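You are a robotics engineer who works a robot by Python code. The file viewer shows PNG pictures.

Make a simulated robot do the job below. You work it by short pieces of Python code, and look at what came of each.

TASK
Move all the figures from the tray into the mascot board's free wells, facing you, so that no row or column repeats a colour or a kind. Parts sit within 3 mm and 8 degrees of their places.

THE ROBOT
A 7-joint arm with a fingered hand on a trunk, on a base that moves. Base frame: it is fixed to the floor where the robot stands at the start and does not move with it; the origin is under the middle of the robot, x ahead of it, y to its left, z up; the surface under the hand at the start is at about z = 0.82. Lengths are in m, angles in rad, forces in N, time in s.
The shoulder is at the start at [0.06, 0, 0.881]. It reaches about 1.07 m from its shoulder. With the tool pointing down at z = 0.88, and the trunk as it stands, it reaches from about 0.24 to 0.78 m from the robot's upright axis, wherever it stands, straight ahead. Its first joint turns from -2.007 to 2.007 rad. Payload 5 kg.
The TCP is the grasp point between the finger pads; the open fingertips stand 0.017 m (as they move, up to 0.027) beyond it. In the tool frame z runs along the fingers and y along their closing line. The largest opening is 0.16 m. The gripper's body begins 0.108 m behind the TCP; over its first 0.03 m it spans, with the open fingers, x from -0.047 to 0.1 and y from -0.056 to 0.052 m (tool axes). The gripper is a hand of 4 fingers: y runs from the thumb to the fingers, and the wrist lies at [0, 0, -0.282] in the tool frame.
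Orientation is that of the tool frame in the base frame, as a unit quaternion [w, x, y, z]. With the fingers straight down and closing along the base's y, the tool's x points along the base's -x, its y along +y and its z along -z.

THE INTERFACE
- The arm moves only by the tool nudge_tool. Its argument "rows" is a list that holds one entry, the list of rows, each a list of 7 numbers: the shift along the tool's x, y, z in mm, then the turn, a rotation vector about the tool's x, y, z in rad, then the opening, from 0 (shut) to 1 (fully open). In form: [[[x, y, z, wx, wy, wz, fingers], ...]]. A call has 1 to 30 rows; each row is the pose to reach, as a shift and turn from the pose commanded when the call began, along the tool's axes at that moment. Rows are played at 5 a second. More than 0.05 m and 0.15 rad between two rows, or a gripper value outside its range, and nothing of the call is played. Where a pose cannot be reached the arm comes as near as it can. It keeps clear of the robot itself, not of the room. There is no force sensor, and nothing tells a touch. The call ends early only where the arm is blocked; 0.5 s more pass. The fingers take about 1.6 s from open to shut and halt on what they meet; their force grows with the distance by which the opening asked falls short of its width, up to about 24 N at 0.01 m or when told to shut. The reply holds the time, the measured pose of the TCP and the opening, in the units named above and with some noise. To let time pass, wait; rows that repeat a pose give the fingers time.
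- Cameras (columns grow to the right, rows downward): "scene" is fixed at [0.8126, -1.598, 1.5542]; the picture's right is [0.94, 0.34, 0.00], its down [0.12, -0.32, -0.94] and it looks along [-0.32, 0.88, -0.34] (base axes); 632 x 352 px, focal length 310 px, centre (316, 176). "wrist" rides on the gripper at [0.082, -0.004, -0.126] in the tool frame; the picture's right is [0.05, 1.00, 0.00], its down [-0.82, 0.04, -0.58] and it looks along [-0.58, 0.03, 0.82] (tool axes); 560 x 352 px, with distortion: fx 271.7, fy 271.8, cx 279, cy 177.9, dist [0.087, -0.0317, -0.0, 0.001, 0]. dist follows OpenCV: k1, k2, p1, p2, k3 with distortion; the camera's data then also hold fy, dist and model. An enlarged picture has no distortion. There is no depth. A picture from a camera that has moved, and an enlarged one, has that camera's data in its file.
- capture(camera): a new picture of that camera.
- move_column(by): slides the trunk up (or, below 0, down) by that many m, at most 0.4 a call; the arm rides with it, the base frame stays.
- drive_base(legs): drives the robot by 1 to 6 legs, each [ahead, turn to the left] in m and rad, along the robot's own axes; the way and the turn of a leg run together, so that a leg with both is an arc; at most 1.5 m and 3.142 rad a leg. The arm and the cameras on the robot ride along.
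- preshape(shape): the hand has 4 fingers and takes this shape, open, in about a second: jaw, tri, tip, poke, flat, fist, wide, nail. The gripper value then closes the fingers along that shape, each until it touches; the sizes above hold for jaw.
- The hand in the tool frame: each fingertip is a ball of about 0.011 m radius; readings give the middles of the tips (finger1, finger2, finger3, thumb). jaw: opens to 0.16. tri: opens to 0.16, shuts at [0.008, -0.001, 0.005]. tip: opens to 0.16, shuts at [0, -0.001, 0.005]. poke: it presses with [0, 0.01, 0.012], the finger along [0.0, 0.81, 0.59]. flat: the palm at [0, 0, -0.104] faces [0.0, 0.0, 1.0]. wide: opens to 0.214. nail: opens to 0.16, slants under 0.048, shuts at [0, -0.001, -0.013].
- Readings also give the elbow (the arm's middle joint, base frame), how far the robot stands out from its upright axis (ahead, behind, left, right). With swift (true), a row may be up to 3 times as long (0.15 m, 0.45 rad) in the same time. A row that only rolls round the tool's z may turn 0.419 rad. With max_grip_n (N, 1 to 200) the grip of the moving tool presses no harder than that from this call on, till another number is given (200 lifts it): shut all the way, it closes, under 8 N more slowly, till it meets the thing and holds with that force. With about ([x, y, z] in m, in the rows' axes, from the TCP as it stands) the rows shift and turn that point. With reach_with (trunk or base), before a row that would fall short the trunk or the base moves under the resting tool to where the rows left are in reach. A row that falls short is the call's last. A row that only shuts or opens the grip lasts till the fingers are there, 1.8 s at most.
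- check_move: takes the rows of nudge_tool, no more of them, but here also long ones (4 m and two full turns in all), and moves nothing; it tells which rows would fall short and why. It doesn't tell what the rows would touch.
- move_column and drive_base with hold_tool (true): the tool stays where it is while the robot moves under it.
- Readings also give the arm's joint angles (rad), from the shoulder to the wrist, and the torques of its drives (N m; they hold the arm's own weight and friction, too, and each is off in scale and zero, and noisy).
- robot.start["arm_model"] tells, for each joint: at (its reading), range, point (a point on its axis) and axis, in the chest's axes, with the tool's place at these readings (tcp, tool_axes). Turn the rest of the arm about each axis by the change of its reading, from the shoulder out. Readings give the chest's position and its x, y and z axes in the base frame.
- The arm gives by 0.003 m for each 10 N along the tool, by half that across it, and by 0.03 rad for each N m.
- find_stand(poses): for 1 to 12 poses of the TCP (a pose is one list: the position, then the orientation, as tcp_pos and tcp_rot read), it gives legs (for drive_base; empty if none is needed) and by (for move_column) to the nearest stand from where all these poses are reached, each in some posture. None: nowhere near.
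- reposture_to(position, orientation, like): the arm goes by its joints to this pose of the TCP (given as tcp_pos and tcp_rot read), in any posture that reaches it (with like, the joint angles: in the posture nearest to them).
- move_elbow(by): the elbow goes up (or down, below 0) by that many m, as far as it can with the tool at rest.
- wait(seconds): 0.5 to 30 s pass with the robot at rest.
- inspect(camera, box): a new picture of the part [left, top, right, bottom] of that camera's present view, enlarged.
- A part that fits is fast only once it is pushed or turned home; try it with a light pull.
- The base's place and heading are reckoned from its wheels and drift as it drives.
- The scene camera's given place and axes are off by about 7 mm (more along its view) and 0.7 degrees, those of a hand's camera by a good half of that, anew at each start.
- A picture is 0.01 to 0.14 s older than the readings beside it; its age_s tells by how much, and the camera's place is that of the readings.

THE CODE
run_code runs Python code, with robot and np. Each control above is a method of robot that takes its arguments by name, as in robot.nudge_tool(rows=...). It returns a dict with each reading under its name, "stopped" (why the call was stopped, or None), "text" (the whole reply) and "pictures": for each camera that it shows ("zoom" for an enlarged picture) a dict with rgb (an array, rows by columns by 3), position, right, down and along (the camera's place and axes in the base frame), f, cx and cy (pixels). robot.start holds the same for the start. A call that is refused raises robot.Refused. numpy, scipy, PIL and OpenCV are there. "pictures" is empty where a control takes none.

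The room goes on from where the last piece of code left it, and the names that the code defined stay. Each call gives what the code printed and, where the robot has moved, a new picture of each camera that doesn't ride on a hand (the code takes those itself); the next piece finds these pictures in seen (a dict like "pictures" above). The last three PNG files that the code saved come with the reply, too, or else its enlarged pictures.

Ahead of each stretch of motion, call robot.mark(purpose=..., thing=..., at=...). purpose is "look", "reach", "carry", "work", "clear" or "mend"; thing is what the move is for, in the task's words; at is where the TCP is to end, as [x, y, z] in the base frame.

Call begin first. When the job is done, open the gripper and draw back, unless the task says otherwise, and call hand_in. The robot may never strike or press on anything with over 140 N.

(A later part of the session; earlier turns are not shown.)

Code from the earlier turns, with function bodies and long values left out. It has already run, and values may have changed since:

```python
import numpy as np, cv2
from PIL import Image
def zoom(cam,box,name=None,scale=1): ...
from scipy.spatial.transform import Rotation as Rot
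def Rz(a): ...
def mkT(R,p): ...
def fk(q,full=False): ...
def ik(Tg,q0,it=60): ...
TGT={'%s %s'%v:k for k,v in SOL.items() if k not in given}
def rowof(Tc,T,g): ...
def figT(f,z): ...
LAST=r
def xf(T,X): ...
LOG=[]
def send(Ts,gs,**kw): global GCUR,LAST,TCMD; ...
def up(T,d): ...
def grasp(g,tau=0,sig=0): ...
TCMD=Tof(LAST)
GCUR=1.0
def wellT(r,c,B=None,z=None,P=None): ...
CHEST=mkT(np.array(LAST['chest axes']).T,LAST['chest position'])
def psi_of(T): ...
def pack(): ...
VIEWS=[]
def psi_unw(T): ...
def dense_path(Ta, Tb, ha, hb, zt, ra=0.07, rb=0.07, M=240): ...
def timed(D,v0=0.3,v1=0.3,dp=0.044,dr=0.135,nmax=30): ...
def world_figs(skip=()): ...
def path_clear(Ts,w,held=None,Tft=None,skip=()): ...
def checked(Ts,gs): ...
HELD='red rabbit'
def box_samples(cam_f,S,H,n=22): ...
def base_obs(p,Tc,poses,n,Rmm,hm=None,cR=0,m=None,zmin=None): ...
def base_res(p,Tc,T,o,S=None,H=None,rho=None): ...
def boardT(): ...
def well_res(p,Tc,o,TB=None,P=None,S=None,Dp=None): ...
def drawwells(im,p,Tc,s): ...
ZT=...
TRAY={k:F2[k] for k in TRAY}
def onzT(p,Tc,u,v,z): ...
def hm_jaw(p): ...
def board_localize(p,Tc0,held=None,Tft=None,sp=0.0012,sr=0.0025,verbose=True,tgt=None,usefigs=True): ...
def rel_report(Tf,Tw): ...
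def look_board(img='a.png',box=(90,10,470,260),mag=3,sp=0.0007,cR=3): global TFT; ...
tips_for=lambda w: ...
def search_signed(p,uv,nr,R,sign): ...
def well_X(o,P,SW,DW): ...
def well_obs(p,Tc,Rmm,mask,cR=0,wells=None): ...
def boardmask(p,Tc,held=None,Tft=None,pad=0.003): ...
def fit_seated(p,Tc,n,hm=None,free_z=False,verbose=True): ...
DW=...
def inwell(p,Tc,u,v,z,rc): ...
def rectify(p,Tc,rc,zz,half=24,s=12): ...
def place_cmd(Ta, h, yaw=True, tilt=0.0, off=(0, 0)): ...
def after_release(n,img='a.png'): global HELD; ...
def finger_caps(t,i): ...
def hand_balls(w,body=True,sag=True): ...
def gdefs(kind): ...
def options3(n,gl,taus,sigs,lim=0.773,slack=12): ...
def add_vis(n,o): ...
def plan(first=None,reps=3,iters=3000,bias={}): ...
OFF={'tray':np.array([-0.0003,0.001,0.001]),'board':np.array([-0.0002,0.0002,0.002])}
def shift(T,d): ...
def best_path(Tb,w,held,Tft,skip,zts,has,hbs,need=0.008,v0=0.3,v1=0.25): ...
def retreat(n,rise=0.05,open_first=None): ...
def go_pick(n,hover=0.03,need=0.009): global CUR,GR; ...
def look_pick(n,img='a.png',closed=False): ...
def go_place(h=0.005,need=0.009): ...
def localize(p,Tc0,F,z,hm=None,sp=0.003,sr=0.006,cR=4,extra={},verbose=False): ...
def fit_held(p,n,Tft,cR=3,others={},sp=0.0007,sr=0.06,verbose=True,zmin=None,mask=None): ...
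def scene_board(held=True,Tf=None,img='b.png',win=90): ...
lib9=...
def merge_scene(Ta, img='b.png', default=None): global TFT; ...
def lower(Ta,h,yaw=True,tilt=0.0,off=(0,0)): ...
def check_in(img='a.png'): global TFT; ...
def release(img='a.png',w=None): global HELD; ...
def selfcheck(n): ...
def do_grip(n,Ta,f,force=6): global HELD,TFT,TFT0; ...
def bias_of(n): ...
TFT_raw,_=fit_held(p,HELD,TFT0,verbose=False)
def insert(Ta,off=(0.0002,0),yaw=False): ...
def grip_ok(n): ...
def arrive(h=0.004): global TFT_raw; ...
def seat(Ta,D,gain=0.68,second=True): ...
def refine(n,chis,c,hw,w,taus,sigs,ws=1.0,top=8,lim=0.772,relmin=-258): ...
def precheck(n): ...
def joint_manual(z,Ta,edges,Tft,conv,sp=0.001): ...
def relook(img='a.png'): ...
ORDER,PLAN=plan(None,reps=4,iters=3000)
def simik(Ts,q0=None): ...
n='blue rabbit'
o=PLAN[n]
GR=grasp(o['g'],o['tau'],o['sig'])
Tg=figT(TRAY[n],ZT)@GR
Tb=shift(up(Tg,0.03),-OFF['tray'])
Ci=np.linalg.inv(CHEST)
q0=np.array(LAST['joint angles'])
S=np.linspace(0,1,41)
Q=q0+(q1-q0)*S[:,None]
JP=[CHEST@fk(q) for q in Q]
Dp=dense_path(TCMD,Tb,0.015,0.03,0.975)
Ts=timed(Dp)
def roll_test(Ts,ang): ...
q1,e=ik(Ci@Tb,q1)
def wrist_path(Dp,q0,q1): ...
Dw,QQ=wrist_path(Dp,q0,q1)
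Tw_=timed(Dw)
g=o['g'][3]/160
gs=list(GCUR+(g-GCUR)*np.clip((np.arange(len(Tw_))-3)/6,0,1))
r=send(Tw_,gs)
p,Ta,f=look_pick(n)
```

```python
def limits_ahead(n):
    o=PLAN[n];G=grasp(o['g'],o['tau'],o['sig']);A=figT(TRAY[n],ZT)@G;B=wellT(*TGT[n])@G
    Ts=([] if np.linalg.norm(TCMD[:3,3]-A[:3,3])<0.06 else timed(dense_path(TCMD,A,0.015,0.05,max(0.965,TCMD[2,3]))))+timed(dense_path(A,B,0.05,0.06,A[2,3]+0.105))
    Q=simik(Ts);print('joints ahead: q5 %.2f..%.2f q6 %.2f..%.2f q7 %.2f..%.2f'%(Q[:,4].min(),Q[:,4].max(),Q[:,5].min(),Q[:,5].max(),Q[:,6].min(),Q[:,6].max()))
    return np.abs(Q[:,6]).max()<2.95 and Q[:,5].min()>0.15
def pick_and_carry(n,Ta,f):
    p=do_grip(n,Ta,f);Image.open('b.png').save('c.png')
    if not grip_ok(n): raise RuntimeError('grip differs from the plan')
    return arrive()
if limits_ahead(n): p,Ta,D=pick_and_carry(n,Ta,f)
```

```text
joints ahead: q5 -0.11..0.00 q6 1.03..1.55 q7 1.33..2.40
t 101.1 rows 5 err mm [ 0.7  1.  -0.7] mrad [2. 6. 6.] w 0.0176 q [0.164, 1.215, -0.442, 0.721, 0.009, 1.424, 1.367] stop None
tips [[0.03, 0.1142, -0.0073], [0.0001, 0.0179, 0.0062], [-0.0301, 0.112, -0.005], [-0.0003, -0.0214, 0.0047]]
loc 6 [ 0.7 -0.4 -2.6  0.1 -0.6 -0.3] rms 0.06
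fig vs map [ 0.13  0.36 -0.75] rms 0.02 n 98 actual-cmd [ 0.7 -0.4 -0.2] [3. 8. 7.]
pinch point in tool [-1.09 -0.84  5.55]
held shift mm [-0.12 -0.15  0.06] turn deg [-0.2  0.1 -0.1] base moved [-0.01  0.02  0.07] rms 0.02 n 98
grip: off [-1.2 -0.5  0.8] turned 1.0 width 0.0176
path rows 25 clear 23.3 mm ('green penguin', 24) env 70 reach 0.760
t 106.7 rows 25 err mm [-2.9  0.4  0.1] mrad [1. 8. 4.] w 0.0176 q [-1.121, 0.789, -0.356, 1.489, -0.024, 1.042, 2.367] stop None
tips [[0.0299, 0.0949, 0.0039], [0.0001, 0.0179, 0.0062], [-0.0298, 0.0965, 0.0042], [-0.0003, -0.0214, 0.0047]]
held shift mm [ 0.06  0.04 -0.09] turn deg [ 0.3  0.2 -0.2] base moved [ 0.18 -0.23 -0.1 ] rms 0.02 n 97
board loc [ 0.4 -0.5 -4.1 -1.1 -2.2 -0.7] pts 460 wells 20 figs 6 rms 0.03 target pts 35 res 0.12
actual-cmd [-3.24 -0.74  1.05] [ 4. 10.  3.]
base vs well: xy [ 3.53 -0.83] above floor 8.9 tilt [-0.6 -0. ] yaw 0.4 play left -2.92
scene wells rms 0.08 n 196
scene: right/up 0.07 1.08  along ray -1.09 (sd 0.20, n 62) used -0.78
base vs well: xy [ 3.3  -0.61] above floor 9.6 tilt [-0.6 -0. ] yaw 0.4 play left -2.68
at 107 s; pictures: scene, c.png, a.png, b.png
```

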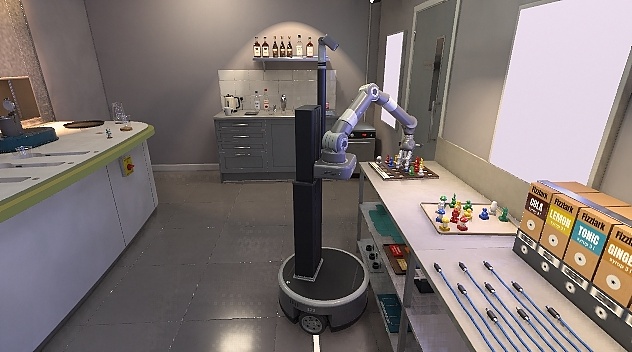

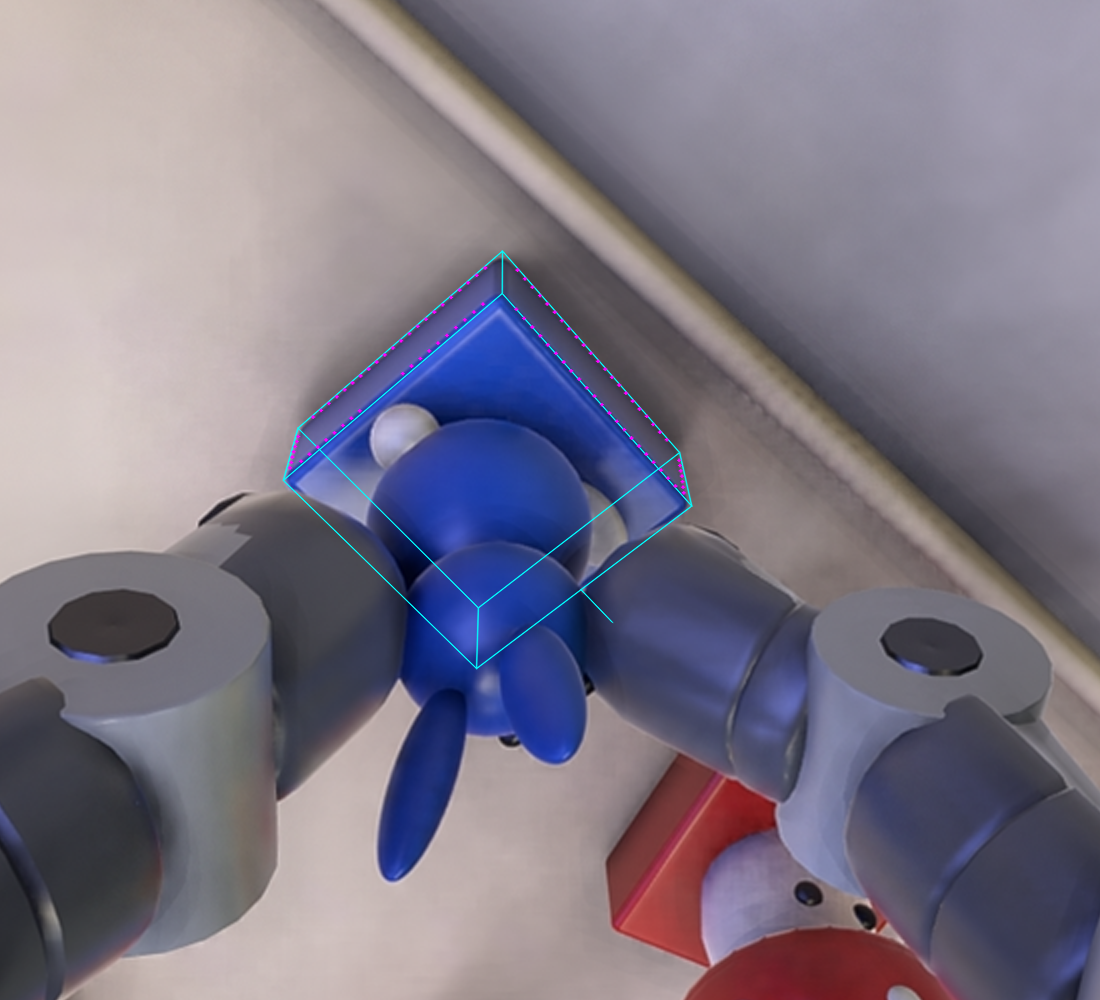

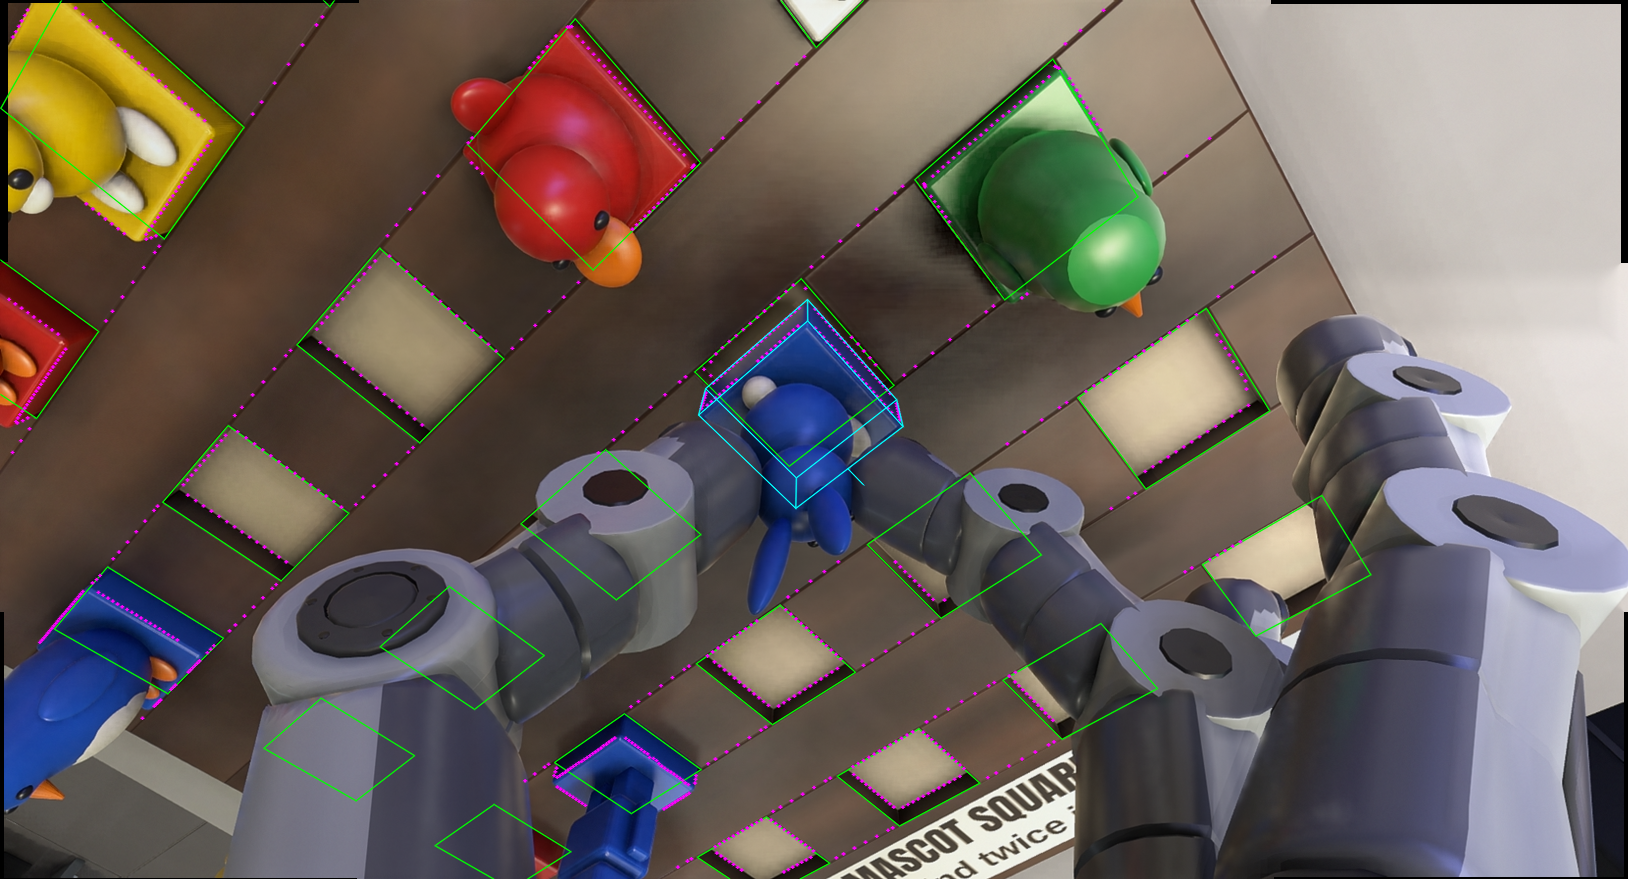

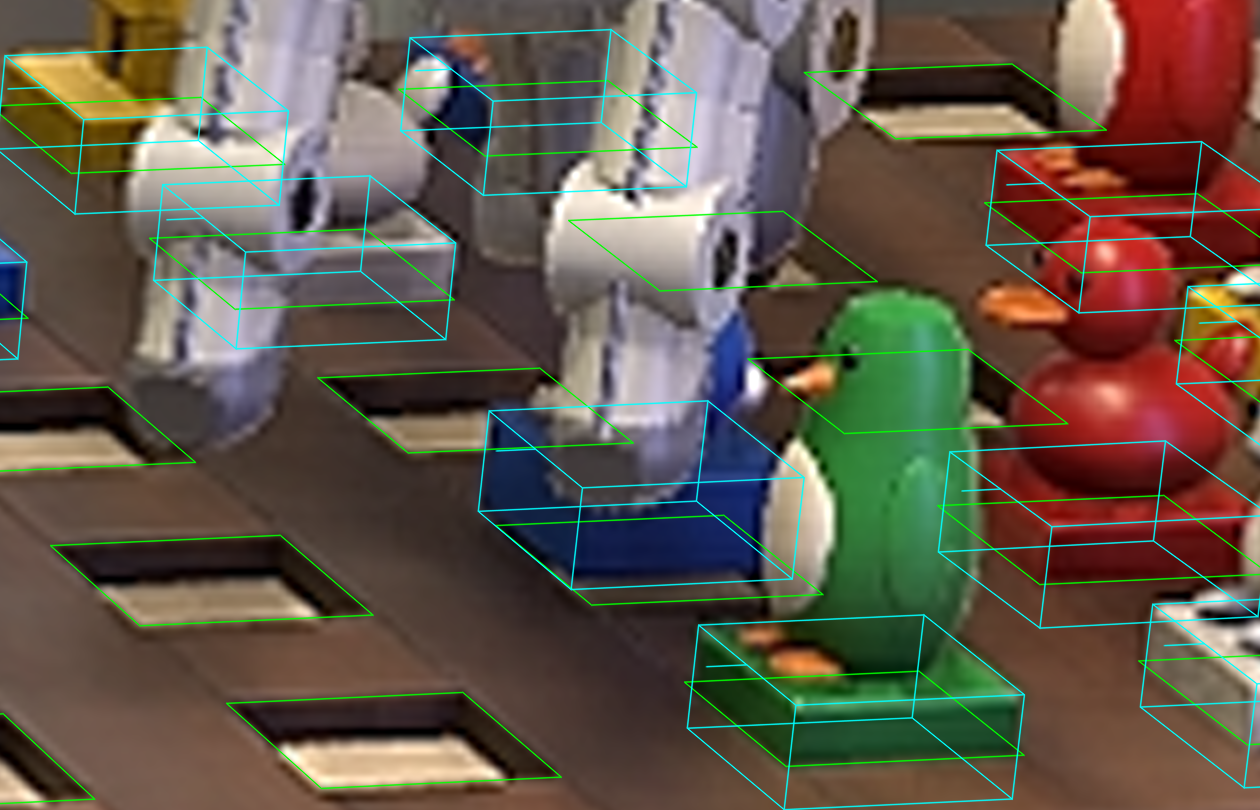

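```python
lib9=lib9.replace("if o is None or len(o['w'])<25: o=None;break","if o is None or len(o['w'])<25: o=None;break\n        o['w']=o['w']*np.where(o['K']==0,0.3,np.where(o['K']==2,2.0,1.0))")
exec(lib9[lib9.index('def merge_scene'):lib9.index('def lower')])
def rest(e):
    # part of the offset left to the arm's overshoot
    L=np.linalg.norm(e);return e*min(0.6e-3/max(L,1e-9),0.38)
def seat(Ta,D,second=True):
    if second and (np.abs(D[:2,3]).max()>0.0009 or D[2,3]-DW>0.006 or abs(np.arctan2(D[1,0],D[0,0]))>0.012):
        lower(Ta,DW+0.0015,off=rest(D[:2,3]));p,Ta,D=relook('c.png')
    if np.abs(D[:2,3]).max()>0.0015: print('not lined up');return False,Ta,D
    p,Ta=insert(Ta,off=rest(D[:2,3]));D=np.linalg.inv(wellT(*TGT[HELD]))@Ta@p['Tft']
    tilt=np.degrees(np.arccos(min(1,D[2,2])));ok=D[2,3]<0.0028 and tilt<4 and np.abs(D[:2,3]).max()<0.002
    print('seated' if ok else 'NOT seated','tilt %.1f'%tilt);return ok,Ta,D
TFT=TFT_raw.copy();D=merge_scene(Ta,'b.png',0.0001)
ok,Ta,D=seat(Ta,D)
H1=zoom('scene',[370,148,440,190],'b.png',2)
```

```text
scene wells rms 0.08 n 195
scene: right/up -0.12 1.05  along ray -0.81 (sd 0.41, n 59) used -0.43
base vs well: xy [ 3.4  -0.71] above floor 9.3 tilt [-0.6 -0. ] yaw 0.4 play left -2.79
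t 107.4 rows 3 err mm [-2.6 -0.6 -0.3] mrad [ 4. -2.  1.] w 0.0176 q [-1.119, 0.794, -0.36, 1.482, -0.023, 1.037, 2.375] stop None
board loc [ 1.2 -1.3 -2.4 -2.  -0.7 -1. ] pts 446 wells 21 figs 7 rms 0.04 target pts 14 res 0.07
actual-cmd [-1.07 -0.31  1.95]
pinch check: moved [ 0.04  0.02 -0.01]
base vs well: xy [-2.    0.61] above floor 9.2 tilt [-0.5  0.5] yaw -0.1 play left -1.29
not lined up
at 107 s; pictures: scene, c.png, b.png
```

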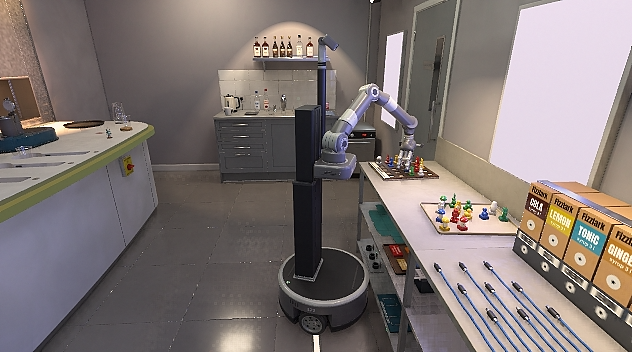

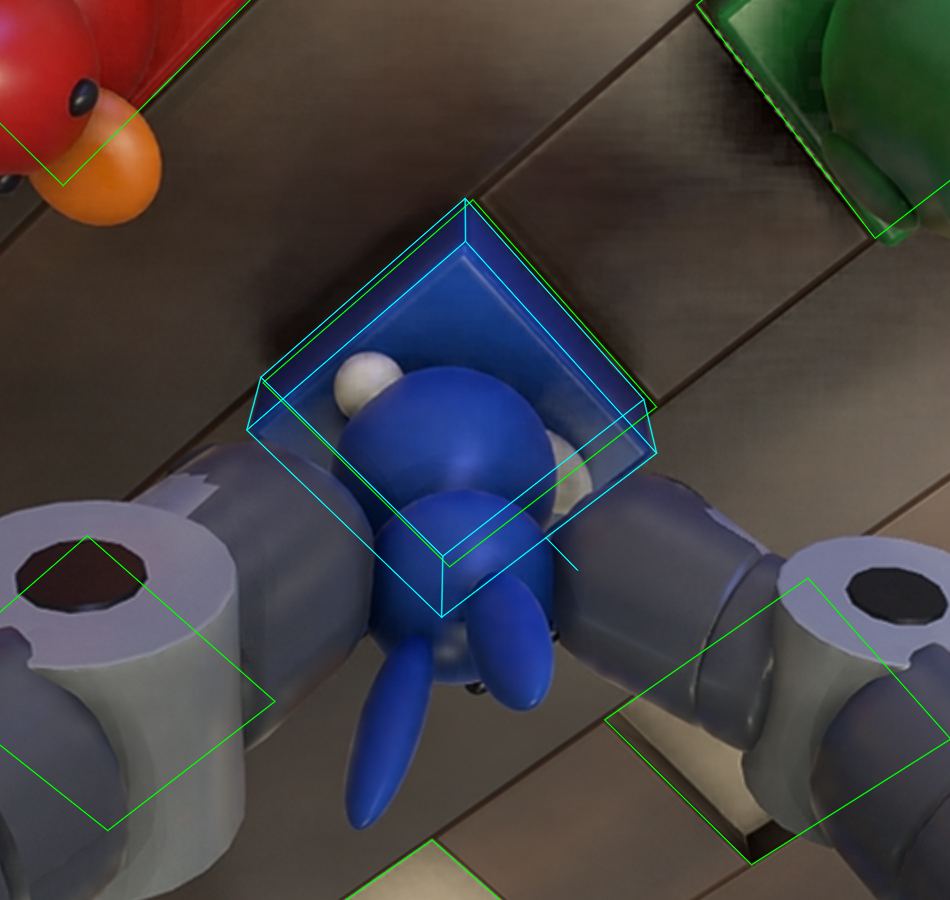

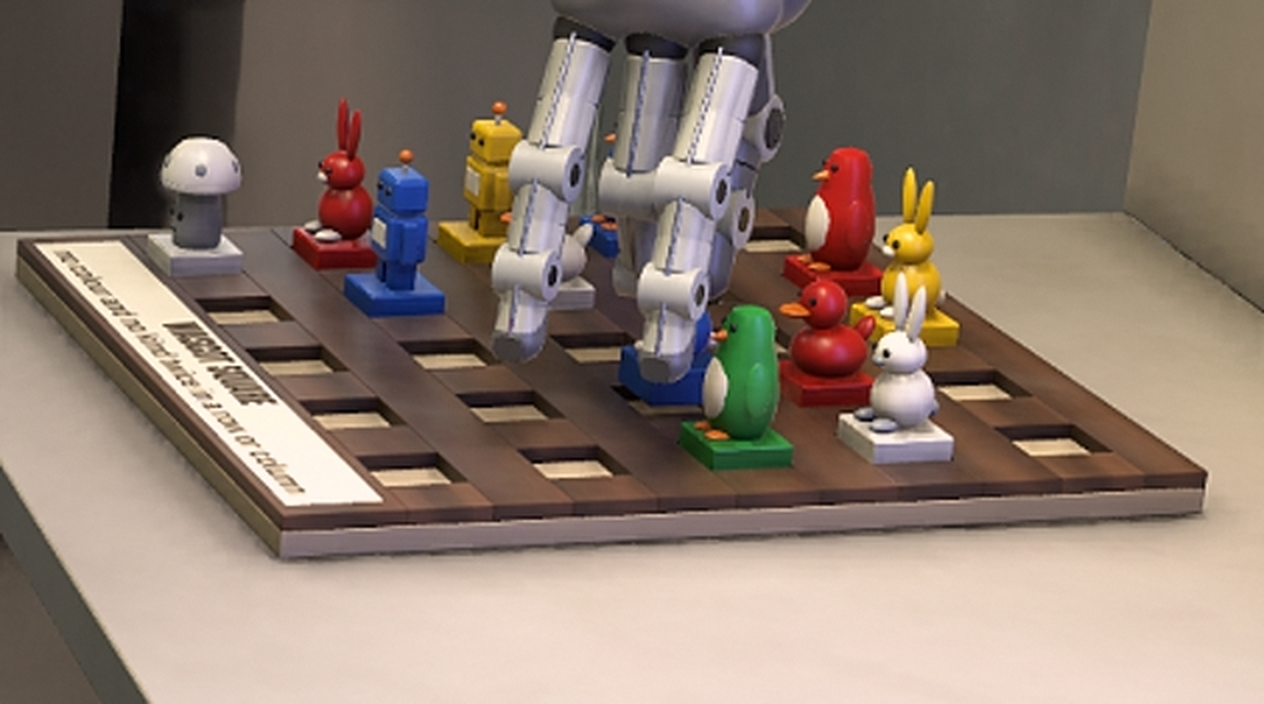

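```python
CURV=dict(Ta=Ta.copy(),Tcmd=TCMD.copy())
def jac(q):
    T,ax,pt=fk(np.array(q,float),True);R=CHEST[:3,:3];return np.r_[R@np.cross(ax,T[:3,3]-pt).T,R@ax.T]
def err6(Ta,Tc): return np.r_[Ta[:3,3]-Tc[:3,3],Rot.from_matrix(Ta[:3,:3]@Tc[:3,:3].T).as_rotvec()]
Wt=np.diag([0.3,0.3,0.5,0.5,2,2,2.])**2
for i,(Tc_,Tm,q,ch,w,tips) in enumerate(LOG):
    J=jac(q);Tq=CHEST@fk(q);Tq[:3,3]+=ch-CHEST[:3,3]
    V=[v for v in VIEWS+[CURV] if np.allclose(v['Tcmd'],Tc_,atol=1e-7)]
    dq=np.zeros(7) if i==0 else np.linalg.pinv(J)@err6(Tc_,LOG[i-1][0])
    s='%2d dq'%i+str(np.round(dq*1e3).astype(int) if np.abs(dq).max()<0.2 else ' far')+' meas '+str(np.round((q-LOG[i-1][2])*1e3).astype(int) if np.abs(dq).max()<0.2 and i else '')+' fk-cmd '+str(np.round(err6(Tq,Tc_)*1e3,1))+' chest %.4f'%ch[2]
    if V:
        e=err6(V[-1]['Ta'],Tc_);s+='\n      vis '+str(np.round(e*1e3,1))+' as joints '+str(np.round(Wt@J.T@np.linalg.solve(J@Wt@J.T,e)*1e3,1))
    print(s)
```

```text
0 dq[0 0 0 0 0 0 0] meas  fk-cmd [ 1.1  0.5  1.6 -1.3  4.5 -1.1] chest 1.1385
 1 dq far meas  fk-cmd [-0.3  0.6  0.5 -2.5  4.5  3.7] chest 1.1385
 2 dq[  -9   91  -11   11   14 -121   49] meas [  -7   84   -9   23   14 -127   57] fk-cmd [-0.9  0.   0.8 -4.4  3.5 -0.3] chest 1.1385
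      vis [-0.4  1.4  1.  -7.1  2.   0.1] as joints [ -2.7  -1.    4.6  -0.9 -15.7   6.3  15. ]
 3 dq[0 0 0 0 0 0 0] meas [ 0  0  0  0  0 -2 -1] fk-cmd [-0.2 -0.   0.8 -4.6  1.8  1.7] chest 1.1385
      vis [-0.4  1.4  1.  -7.1  2.   0.1] as joints [ -2.7  -1.    4.6  -0.9 -15.7   6.3  15. ]
 4 dq far meas  fk-cmd [-1.5  0.6  0.8 -1.5  2.   0.6] chest 1.1389
 5 dq far meas  fk-cmd [-1.8 -0.4  0.7  0.6  4.3 -1.5] chest 1.1389
      vis [-0.2 -0.   0.2  3.1 -4.8 -6.6] as joints [ 0.4 -3.9  1.2  7.5 -2.8 -8.3 14.9]
 6 dq[ -3  18  -2  -4  -1 -16   5] meas [ -2  19  -2  -6  -1 -14  -2] fk-cmd [-1.1 -0.4  0.8 -0.1  5.1  3.3] chest 1.1389
      vis [-0.1 -0.1  1.9  4.2 -0.8  5.4] as joints [ 1.9 -5.7  0.9  6.3  2.2 -5.5 -2.8]
 7 dq[-1  8 -1  0  0 -9  5] meas [-3  7 -2 -3  0 -5  4] fk-cmd [-1.2  0.1  2.2 -0.4  4.7  2.5] chest 1.1389
      vis [-0.4  0.6  3.   4.6 -1.   4.7] as joints [ 1.3 -6.1  1.9  4.2  0.9 -2.8 -2.5]
 8 dq[ 0  5 -1  1  0 -7  3] meas [ 1  5  0  2  0 -9  3] fk-cmd [-0.8  0.1  1.8  0.6  4.5  3.5] chest 1.1389
 9 dq[ -2 -57   5 -31  -7 102 -53] meas [  0 -64   7 -16  -2  91 -47] fk-cmd [-2.2  0.1  1.4  1.8  4.9  5.7] chest 1.1389
10 dq far meas  fk-cmd [-0.   0.5 -1.2  1.9  2.6  0.8] chest 1.1389
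      vis [ 1.   0.1 -1.  -1.9 -2.1 -0.1] as joints [-1.5  4.   0.2 -5.3 -2.7 -0.6  1.1]
11 dq[  4  25   5  25  11 -59  29] meas [  5  13   5  44  15 -72  35] fk-cmd [ 0.   0.6  0.6 -0.5 -0.9  3.2] chest 1.1389
      vis [ 0.2  1.1 -0.2 -1.7 -1.4  2.1] as joints [-1.7  0.6  1.1 -0.3 -2.7 -1.4  1.2]
12 dq far meas  fk-cmd [-2.4 -0.1  3.   4.7  4.   3. ] chest 1.1389
      vis [-1.1  0.5  3.6  5.  -0.5  3.7] as joints [ 0.9 -8.   1.9  6.7  2.1 -4.2 -0.4]
13 dq[  1  14  -1   7   2 -24  12] meas [  3  18   0   2   2 -23   7] fk-cmd [-0.7 -0.2  2.   4.4  4.8  4.9] chest 1.1389
14 dq[ -3 -42   0 -29  -9  82 -44] meas [ -3 -46   0 -21  -5  77 -39] fk-cmd [-1.3  0.6  2.3  5.6  5.5  2.7] chest 1.1389
15 dq far meas  fk-cmd [-1.6 -0.3 -1.9  2.8  5.7 -0.2] chest 1.1389
      vis [-0.8  0.4 -0.4 -0.7  3.4 -1.4] as joints [-0.5 -0.9  0.4  2.2 -3.3  1.3  3.7]
16 dq[  0  43   5  -6   9 -43   1] meas [  0  39   3  -2   9 -46   5] fk-cmd [-1.2 -1.  -0.9 -0.   5.  -2.3] chest 1.1389
      vis [-0.3  0.5 -0.3 -0.5  2.3 -1.3] as joints [-1.   0.6  0.4 -0.9 -3.3  2.   3.2]
17 dq far meas  fk-cmd [-0.8 -0.2  2.2  1.2  2.8 -0.2] chest 1.1389
      vis [ 0.2 -0.2  2.3 -2.2  7.4 -1.3] as joints [  4.2   3.1  -2.4 -13.1  -1.6  19.4 -14.9]
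18 dq[  3   9   0 -14  -1   8   1] meas [  3   9   0 -12   0   3  -1] fk-cmd [-0.  -0.1  1.6  1.2  2.3  4.7] chest 1.1389
      vis [ 0.5 -0.   2.4 -0.7  6.6  4. ] as joints [  2.9   0.3  -2.3  -7.6   0.4  11.7 -15.4]
19 dq[ -1   8   3   5   7 -16  11] meas [ -2   5   4   8   7 -17  12] fk-cmd [-1.1  0.4  2.3  2.4  2.9  5.2] chest 1.1389
20 dq[ -2 -42 -15 -21 -36  81 -55] meas [ -3 -50 -14  -1 -31  64 -47] fk-cmd [-0.  -1.4  1.3  2.4  1.8  4.6] chest 1.1389
21 dq far meas  fk-cmd [0.2 0.5 0.9 0.6 3.5 4.1] chest 1.1383
      vis [ 0.3 -0.7 -0.3 -2.5  8.   4.8] as joints [  5.   15.5   0.1 -31.2 -15.   27.6  -9.7]
22 dq[ -2  25  11  28  28 -72  26] meas [  0  25  14  30  29 -77  28] fk-cmd [ 0.9 -0.6 -0.6  1.2  2.8  3.9] chest 1.1383
      vis [ 2.  -0.8 -0.8 -0.3  4.1  5.9] as joints [  6.5  18.9  -0.  -37.1 -10.9  26.  -10.1]
23 dq far meas  fk-cmd [-0.7 -1.   2.1  2.1  5.8 -3.3] chest 1.1378
      vis [ 1.  -1.4  2.5 -0.6  9.3 -0.9] as joints [  3.5  -1.3  -4.4  -3.3   6.9  13.4 -14.3]
24 dq[-2  6  0 -5  2 -2  7] meas [-4  7  1 -5  2 -3  5] fk-cmd [-2.5 -0.   1.7  2.6  5.9  2.1] chest 1.1378
      vis [-0.  -0.5  2.2  0.1  9.3  2.8] as joints [  2.6  -0.6  -2.9  -4.4   6.2  12.7 -15.3]
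25 dq[  2   9   2   3   6 -15   3] meas [  4   8   2   4   5 -14   2] fk-cmd [-1.1 -0.9  1.9  1.6  5.7  1.1] chest 1.1378
26 dq[ -3 -44 -11 -23 -36  84 -26] meas [ -5 -49  -9 -13 -31  73 -21] fk-cmd [-2.3 -0.1  1.7  5.3  5.7  1.2] chest 1.1378
27 dq far meas  fk-cmd [-1.2  1.5 -1.4 -0.   5.4  2.6] chest 1.1378
      vis [ 0.7  0.3 -0.3 -4.1  3.7  3.4] as joints [ -1.6   8.6   0.1 -19.  -16.2  12.    7.4]
28 dq[  5  53  14 -26  11 -20 -24] meas [  4  53  13 -30   7 -16 -21] fk-cmd [-0.5  1.6 -0.5 -1.   6.6  3.6] chest 1.1378
      vis [ 1.5  1.   0.2 -4.3  8.9  6.5] as joints [ -3.5  20.2  -0.1 -46.  -35.2  31.1  18.7]
29 dq far meas  fk-cmd [-1.8  0.8  2.   4.3  1.2  0.5] chest 1.1379
      vis [0.1 0.2 2.4 4.9 1.4 1.3] as joints [ 1.  -7.  -0.5  3.6  0.3  5.5 -3.9]
30 dq[-2  7 -2  1 -7  5  8] meas [-2  7 -3  4 -9  7  9] fk-cmd [-1.7 -0.   1.3  3.8  1.6  0.7] chest 1.1379
31 dq[ -3  16  -4  -3 -11   8  11] meas [ -4  16  -4  -4 -12   9  10] fk-cmd [-2.2  0.8  1.2  4.1  1.8  2.9] chest 1.1379
32 dq[ 16 -71  20  -2  64 -47 -63] meas [ 18 -79  21   9  61 -42 -63] fk-cmd [-2.2 -0.6  2.6  5.6  2.4  3. ] chest 1.1379
33 dq far meas  fk-cmd [-1.3  0.6 -1.9  0.3  5.5  1.6] chest 1.1384
      vis [ 0.   0.  -1.1  2.7  6.4  2.7] as joints [  4.4  10.1   0.1 -18.7  -5.7  18.1  -7. ]
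34 dq[ -1  30   9  15  25 -61  24] meas [  0  33   8   7  23 -54  20] fk-cmd [ 0.1  0.3 -1.   0.2  6.5  5.1] chest 1.1384
      vis [ 0.7 -0.4 -0.2  2.6  8.2  6.9] as joints [  7.   15.   -0.3 -31.5 -10.1  28.8 -12.6]
35 dq far meas  fk-cmd [-4.   0.7  0.   1.6  6.4  3.4] chest 1.1381
      vis [-3.2 -0.7  1.1  4.2  9.6  2.8] as joints [ -0.6  -6.   -0.7   7.9  11.2   1.9 -12.5]
36 dq[  3   7  -1 -10   1   4   2] meas [ 2  5 -4 -7  1 -5  8] fk-cmd [-1.5  0.6  0.8  4.6 -1.7  1.3] chest 1.1381
      vis [-1.1 -0.3  1.9  7.2  0.7  1.5] as joints [-1.2 -8.3 -1.2 10.   8.3 -7.7 -4.5]
at 107 s; pictures: none, as the robot has not moved
```

```python
import inspect as _i
names=['lower','relook','seat','rest','insert','check_in','release','place_cmd','pick_and_carry','arrive','do_grip','grip_ok','go_pick','look_pick','go_place','send','line']
print(HELD, np.round(D[:3,3]*1e3,2))
lower(Ta,DW+0.0012,yaw=False,off=0.35*D[:2,3])
p,Ta,D=relook('c.png')
```

```text
blue rabbit [-2.    0.61  9.18]
t 108.1 rows 3 err mm [-1.7 -0.2  1.2] mrad [ 4. -2.  1.] w 0.0176 q [-1.121, 0.792, -0.36, 1.489, -0.021, 1.031, 2.377] stop None
board loc [ 2.8 -0.6 -2.1 -1.4 -1.7 -0.7] pts 446 wells 21 figs 7 rms 0.04 target pts 14 res 0.08
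actual-cmd [-0.94 -1.    2.2 ]
pinch check: moved [-0.02  0.03 -0.03]
base vs well: xy [-0.48  0.88] above floor 8.2 tilt [-0.5  0.5] yaw -0.1 play left -0.18
at 108 s; pictures: scene, c.png
```

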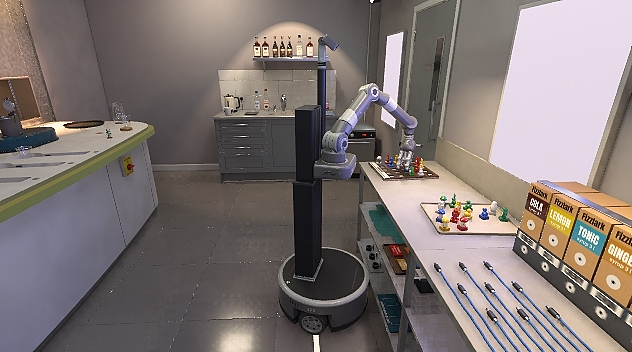

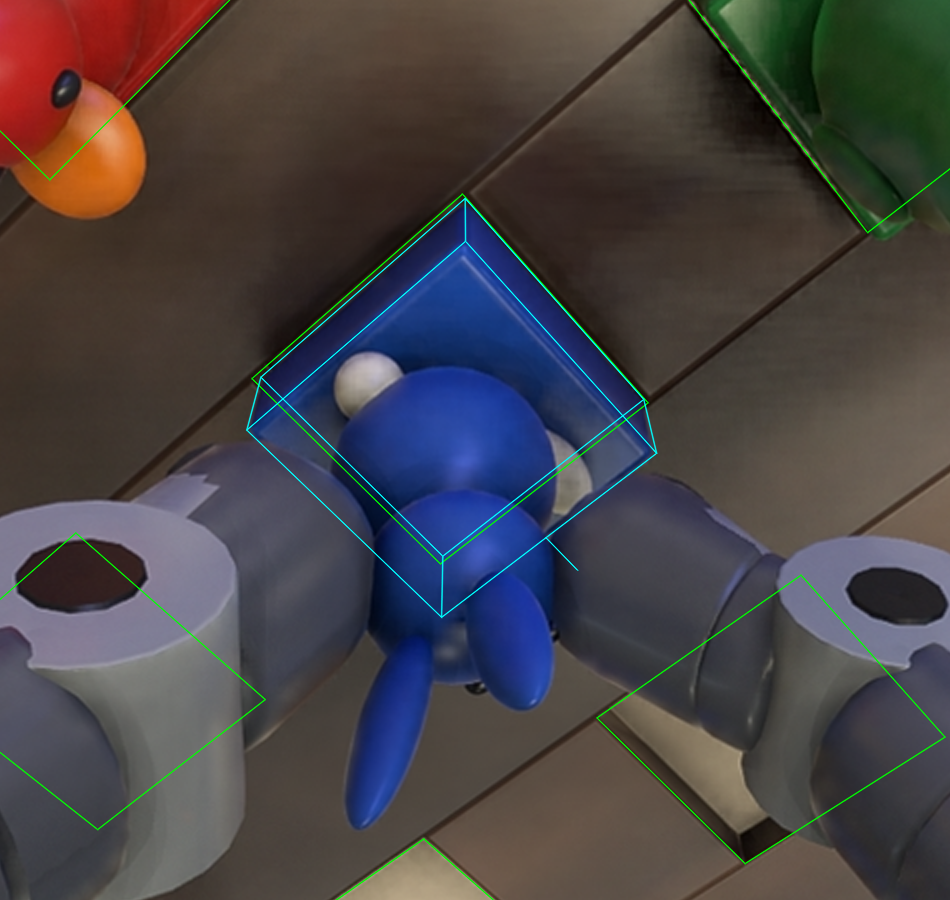

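```python
ok,Ta,D=seat(Ta,D,second=False)
```

```text
t 109.3 rows 4 err mm [-1.3  0.1  1.4] mrad [ 5. -0.  1.] w 0.0178 q [-1.119, 0.806, -0.358, 1.485, -0.012, 1.021, 2.379] stop None
board loc [ 0.4 -0.2 -1.2  0.2  1.  -0.9] pts 420 wells 19 figs 7 rms 0.04 
if it has not moved in the pinch: base vs well: xy [-1.12  0.17] above floor 0.7 tilt [-0.5  0.4] yaw -0.1 play left -0.42
held shift mm [-0.05  0.11 -0.02] turn deg [ 0.  -0.3 -0.1] base moved [-0.33  0.11 -0.04] rms 0.01 n 45
base vs well: xy [-0.81  0.01] above floor 0.8 tilt [-0.7  0.2] yaw -0.0 play left -0.09
seated tilt 0.8
at 109 s; pictures: scene, a.png
```

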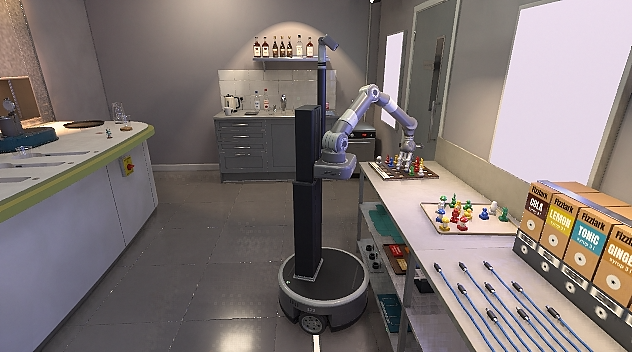

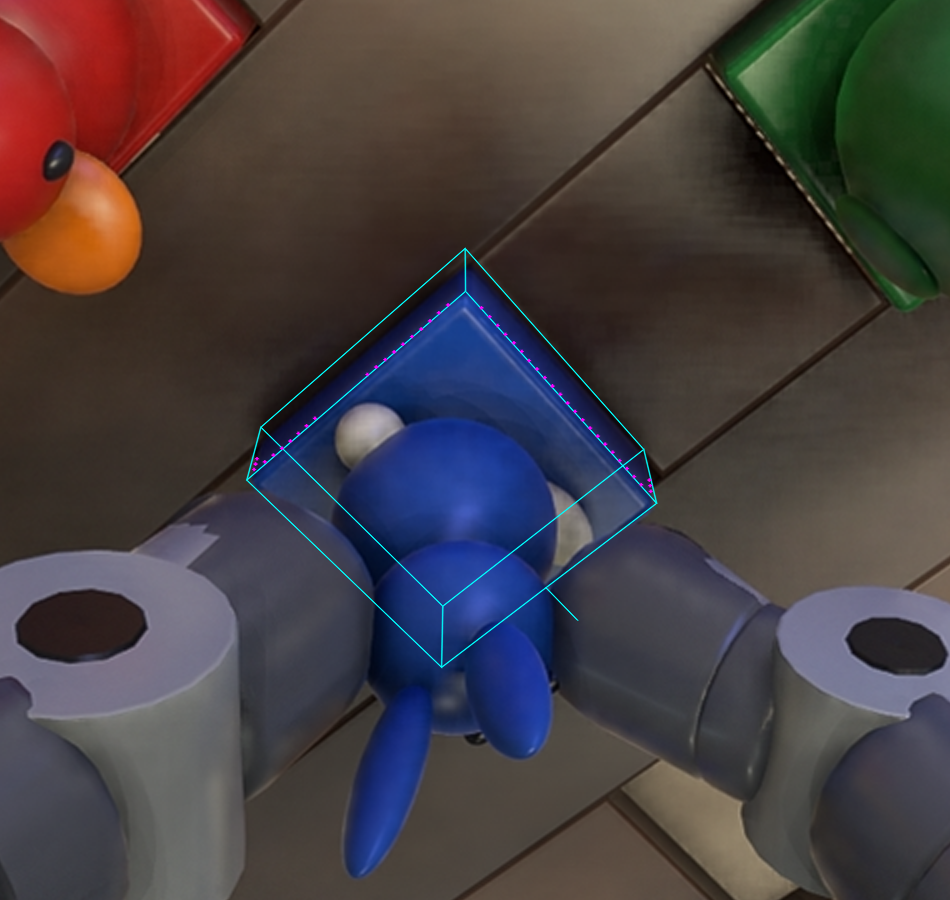

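```python
p=release('c.png')
n='green robot'
print(ORDER)
print(limits_ahead(n))
print(precheck(n))
```

```text
t 111.4 rows 4 err mm [-0.5 -0.2  1.1] mrad [ 4. -2.  1.] w 0.0365 q [-1.134, 0.737, -0.38, 1.47, -0.065, 1.122, 2.356] stop None
board loc [ 0.4 -1.1 -2.8 -1.7 -3.  -0.4] pts 595 wells 21 figs 9 rms 0.05 
blue rabbit in well: xy [-0.36 -0.81] z -0.42 yaw -0.0 n 60 rms 0.06
blue rabbit in well: xy [-0.47 -0.63] z 0.00 yaw 0.1 n 59 rms 0.05
['blue rabbit', 'green robot', 'white penguin', 'blue duck', 'red mushroom', 'yellow mushroom', 'yellow duck', 'blue mushroom', 'yellow penguin', 'white robot', 'green mushroom', 'green rabbit', 'red robot', 'green duck']
joints ahead: q5 -0.20..0.03 q6 0.60..1.17 q7 0.99..2.35
True
whole way in reach: True
True
at 111 s; pictures: scene, c.png
```

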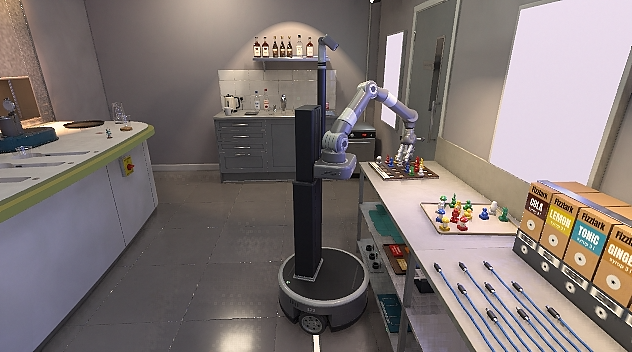

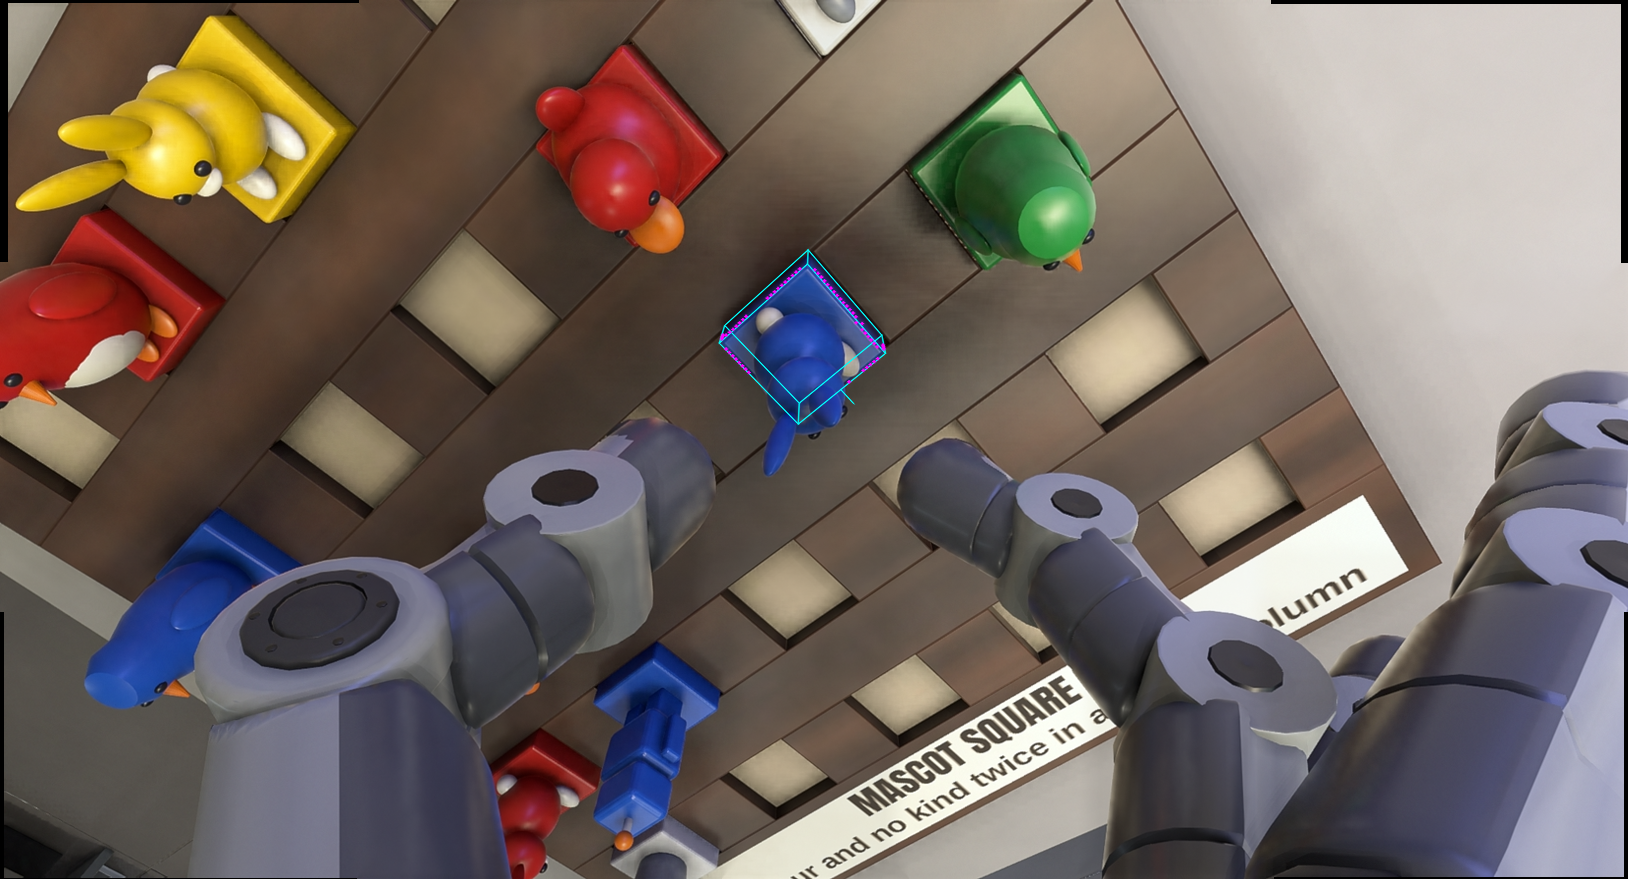

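```python
n='green robot'
go_pick(n)
p,Ta,f=look_pick(n)
```

```text
path rows 21 clear 20.0 mm ('blue rabbit', 0) env 16 reach 0.769
t 116.1 rows 21 err mm [ 0.8 -0.6  0.1] mrad [-1.  1.  2.] w 0.0317 q [0.079, 1.22, -0.187, 0.613, 0.012, 1.07, 0.998] stop None
loc 4 [ 1.5 -2.1 -1.2  1.6  1.2 -2. ] rms 0.09
fig vs map [-0.09 -0.16 -0.01] rms 0.15 n 85 actual-cmd [ 0.7 -0.9  0.1] [2. 2. 3.]
at 116 s; pictures: scene, a.png
```

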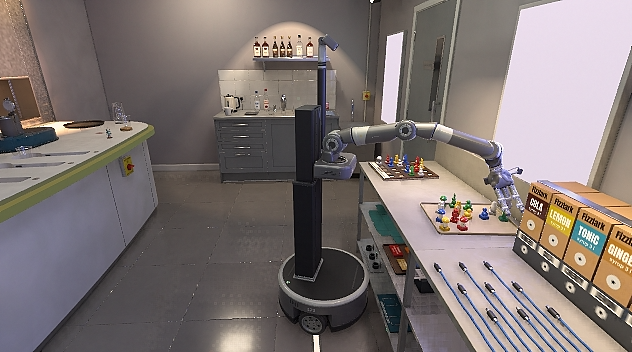

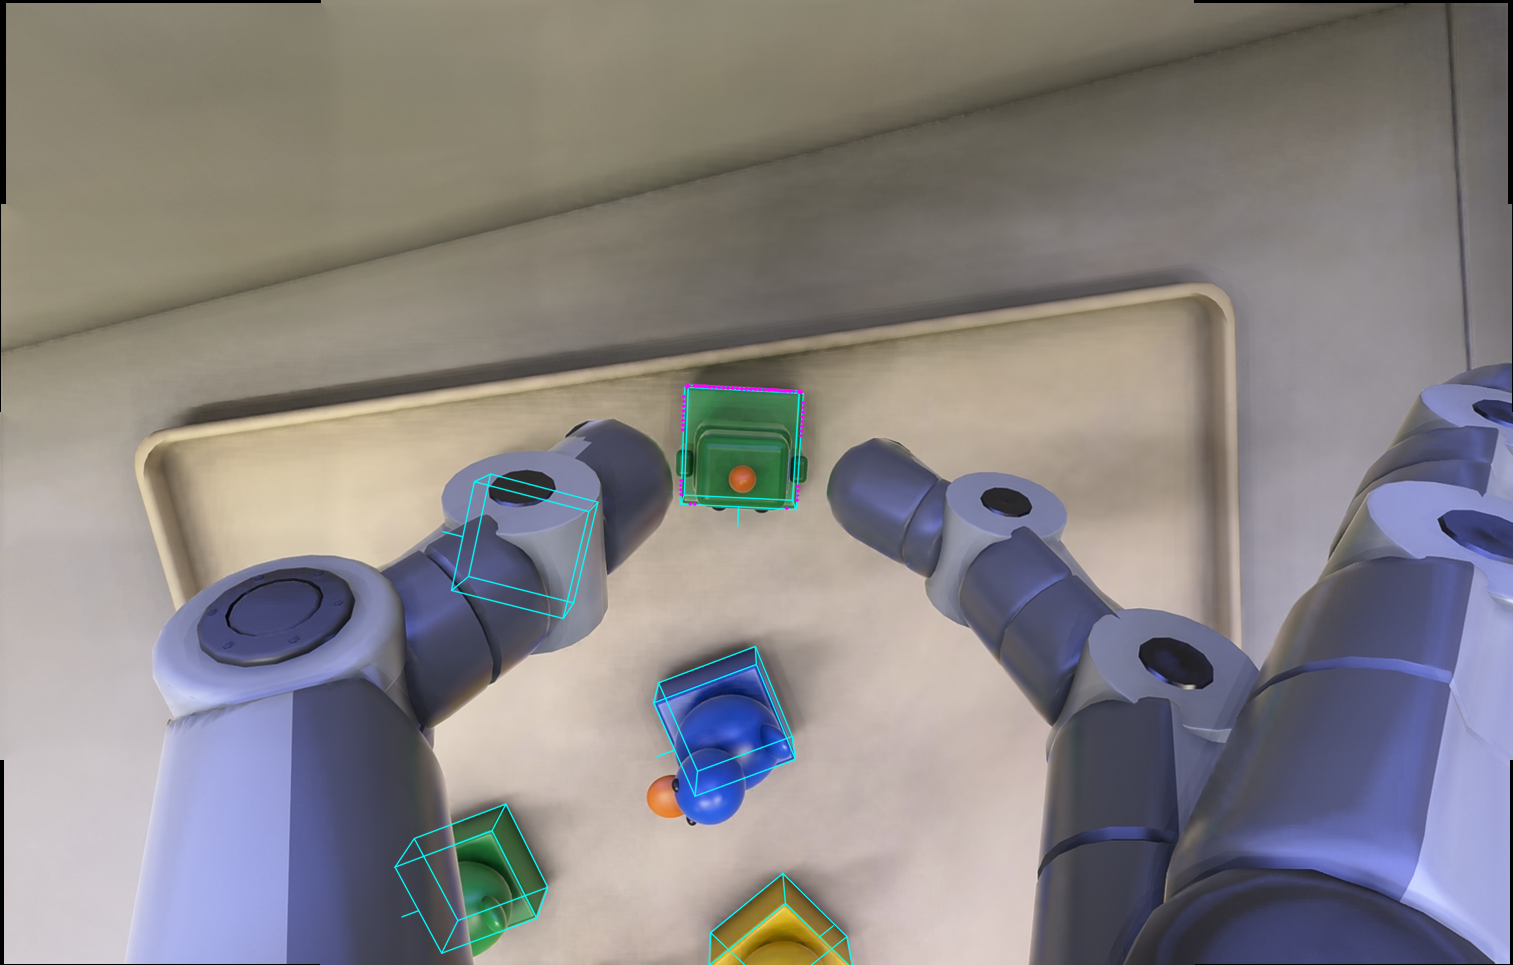

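```python
p,Ta,D=pick_and_carry(n,Ta,f)
```

```text
t 118.5 rows 5 err mm [-0.7 -0.7 -0.1] mrad [2. 2. 2.] w 0.0169 q [0.079, 1.25, -0.178, 0.63, 0.03, 1.012, 1.011] stop None
tips [[0.0297, 0.1143, -0.0073], [0.0005, 0.0194, 0.0053], [-0.0301, 0.1148, -0.0077], [-0.0004, -0.021, 0.0037]]
fig vs map [-0.04 -0.31  0.46] rms 0.12 n 69 actual-cmd [ 1.2 -2.   0.8] [1. 3. 7.]
pinch point in tool [-0.6  -1.52  5.27]
held shift mm [ 0.97  1.12 -0.58] turn deg [ 1.3 -0.6  0.6] base moved [ 0.39 -0.35 -0.89] rms 0.08 n 69
grip: off [ 0.4  0.1 -0.1] turned 1.5 width 0.0169
path rows 25 clear 14.0 mm ('blue rabbit', 24) env 16 reach 0.769
t 124.0 rows 25 err mm [-2.8  1.3 -0.1] mrad [5. 1. 3.] w 0.0168 q [-1.239, 0.819, -0.361, 1.482, -0.169, 0.618, 2.054] stop None
tips [[0.0299, 0.1091, -0.0028], [0.0, 0.0196, 0.0073], [-0.0302, 0.1089, -0.0035], [-0.0004, -0.021, 0.0037]]
held shift mm [ 0.13 -0.01 -0.62] turn deg [1.  1.3 0.3] base moved [ 1.32 -1.06 -0.13] rms 0.09 n 68
board loc [ 1.6 -1.1 -1.9  0.8 -1.2 -0.8] pts 417 wells 15 figs 7 rms 0.04 target pts 7 res 0.06
actual-cmd [0.36 0.54 0.81] [5. 2. 2.]
base vs well: xy [-1.5  -1.18] above floor 9.2 tilt [-1.3  1.3] yaw 0.3 play left -0.86
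scene wells rms 0.08 n 189
scene: base hidden, used 0.10
base vs well: xy [-1.49 -1.18] above floor 9.1 tilt [-1.3  1.3] yaw 0.3 play left -0.85
at 124 s; pictures: scene, c.png, a.png, b.png
```

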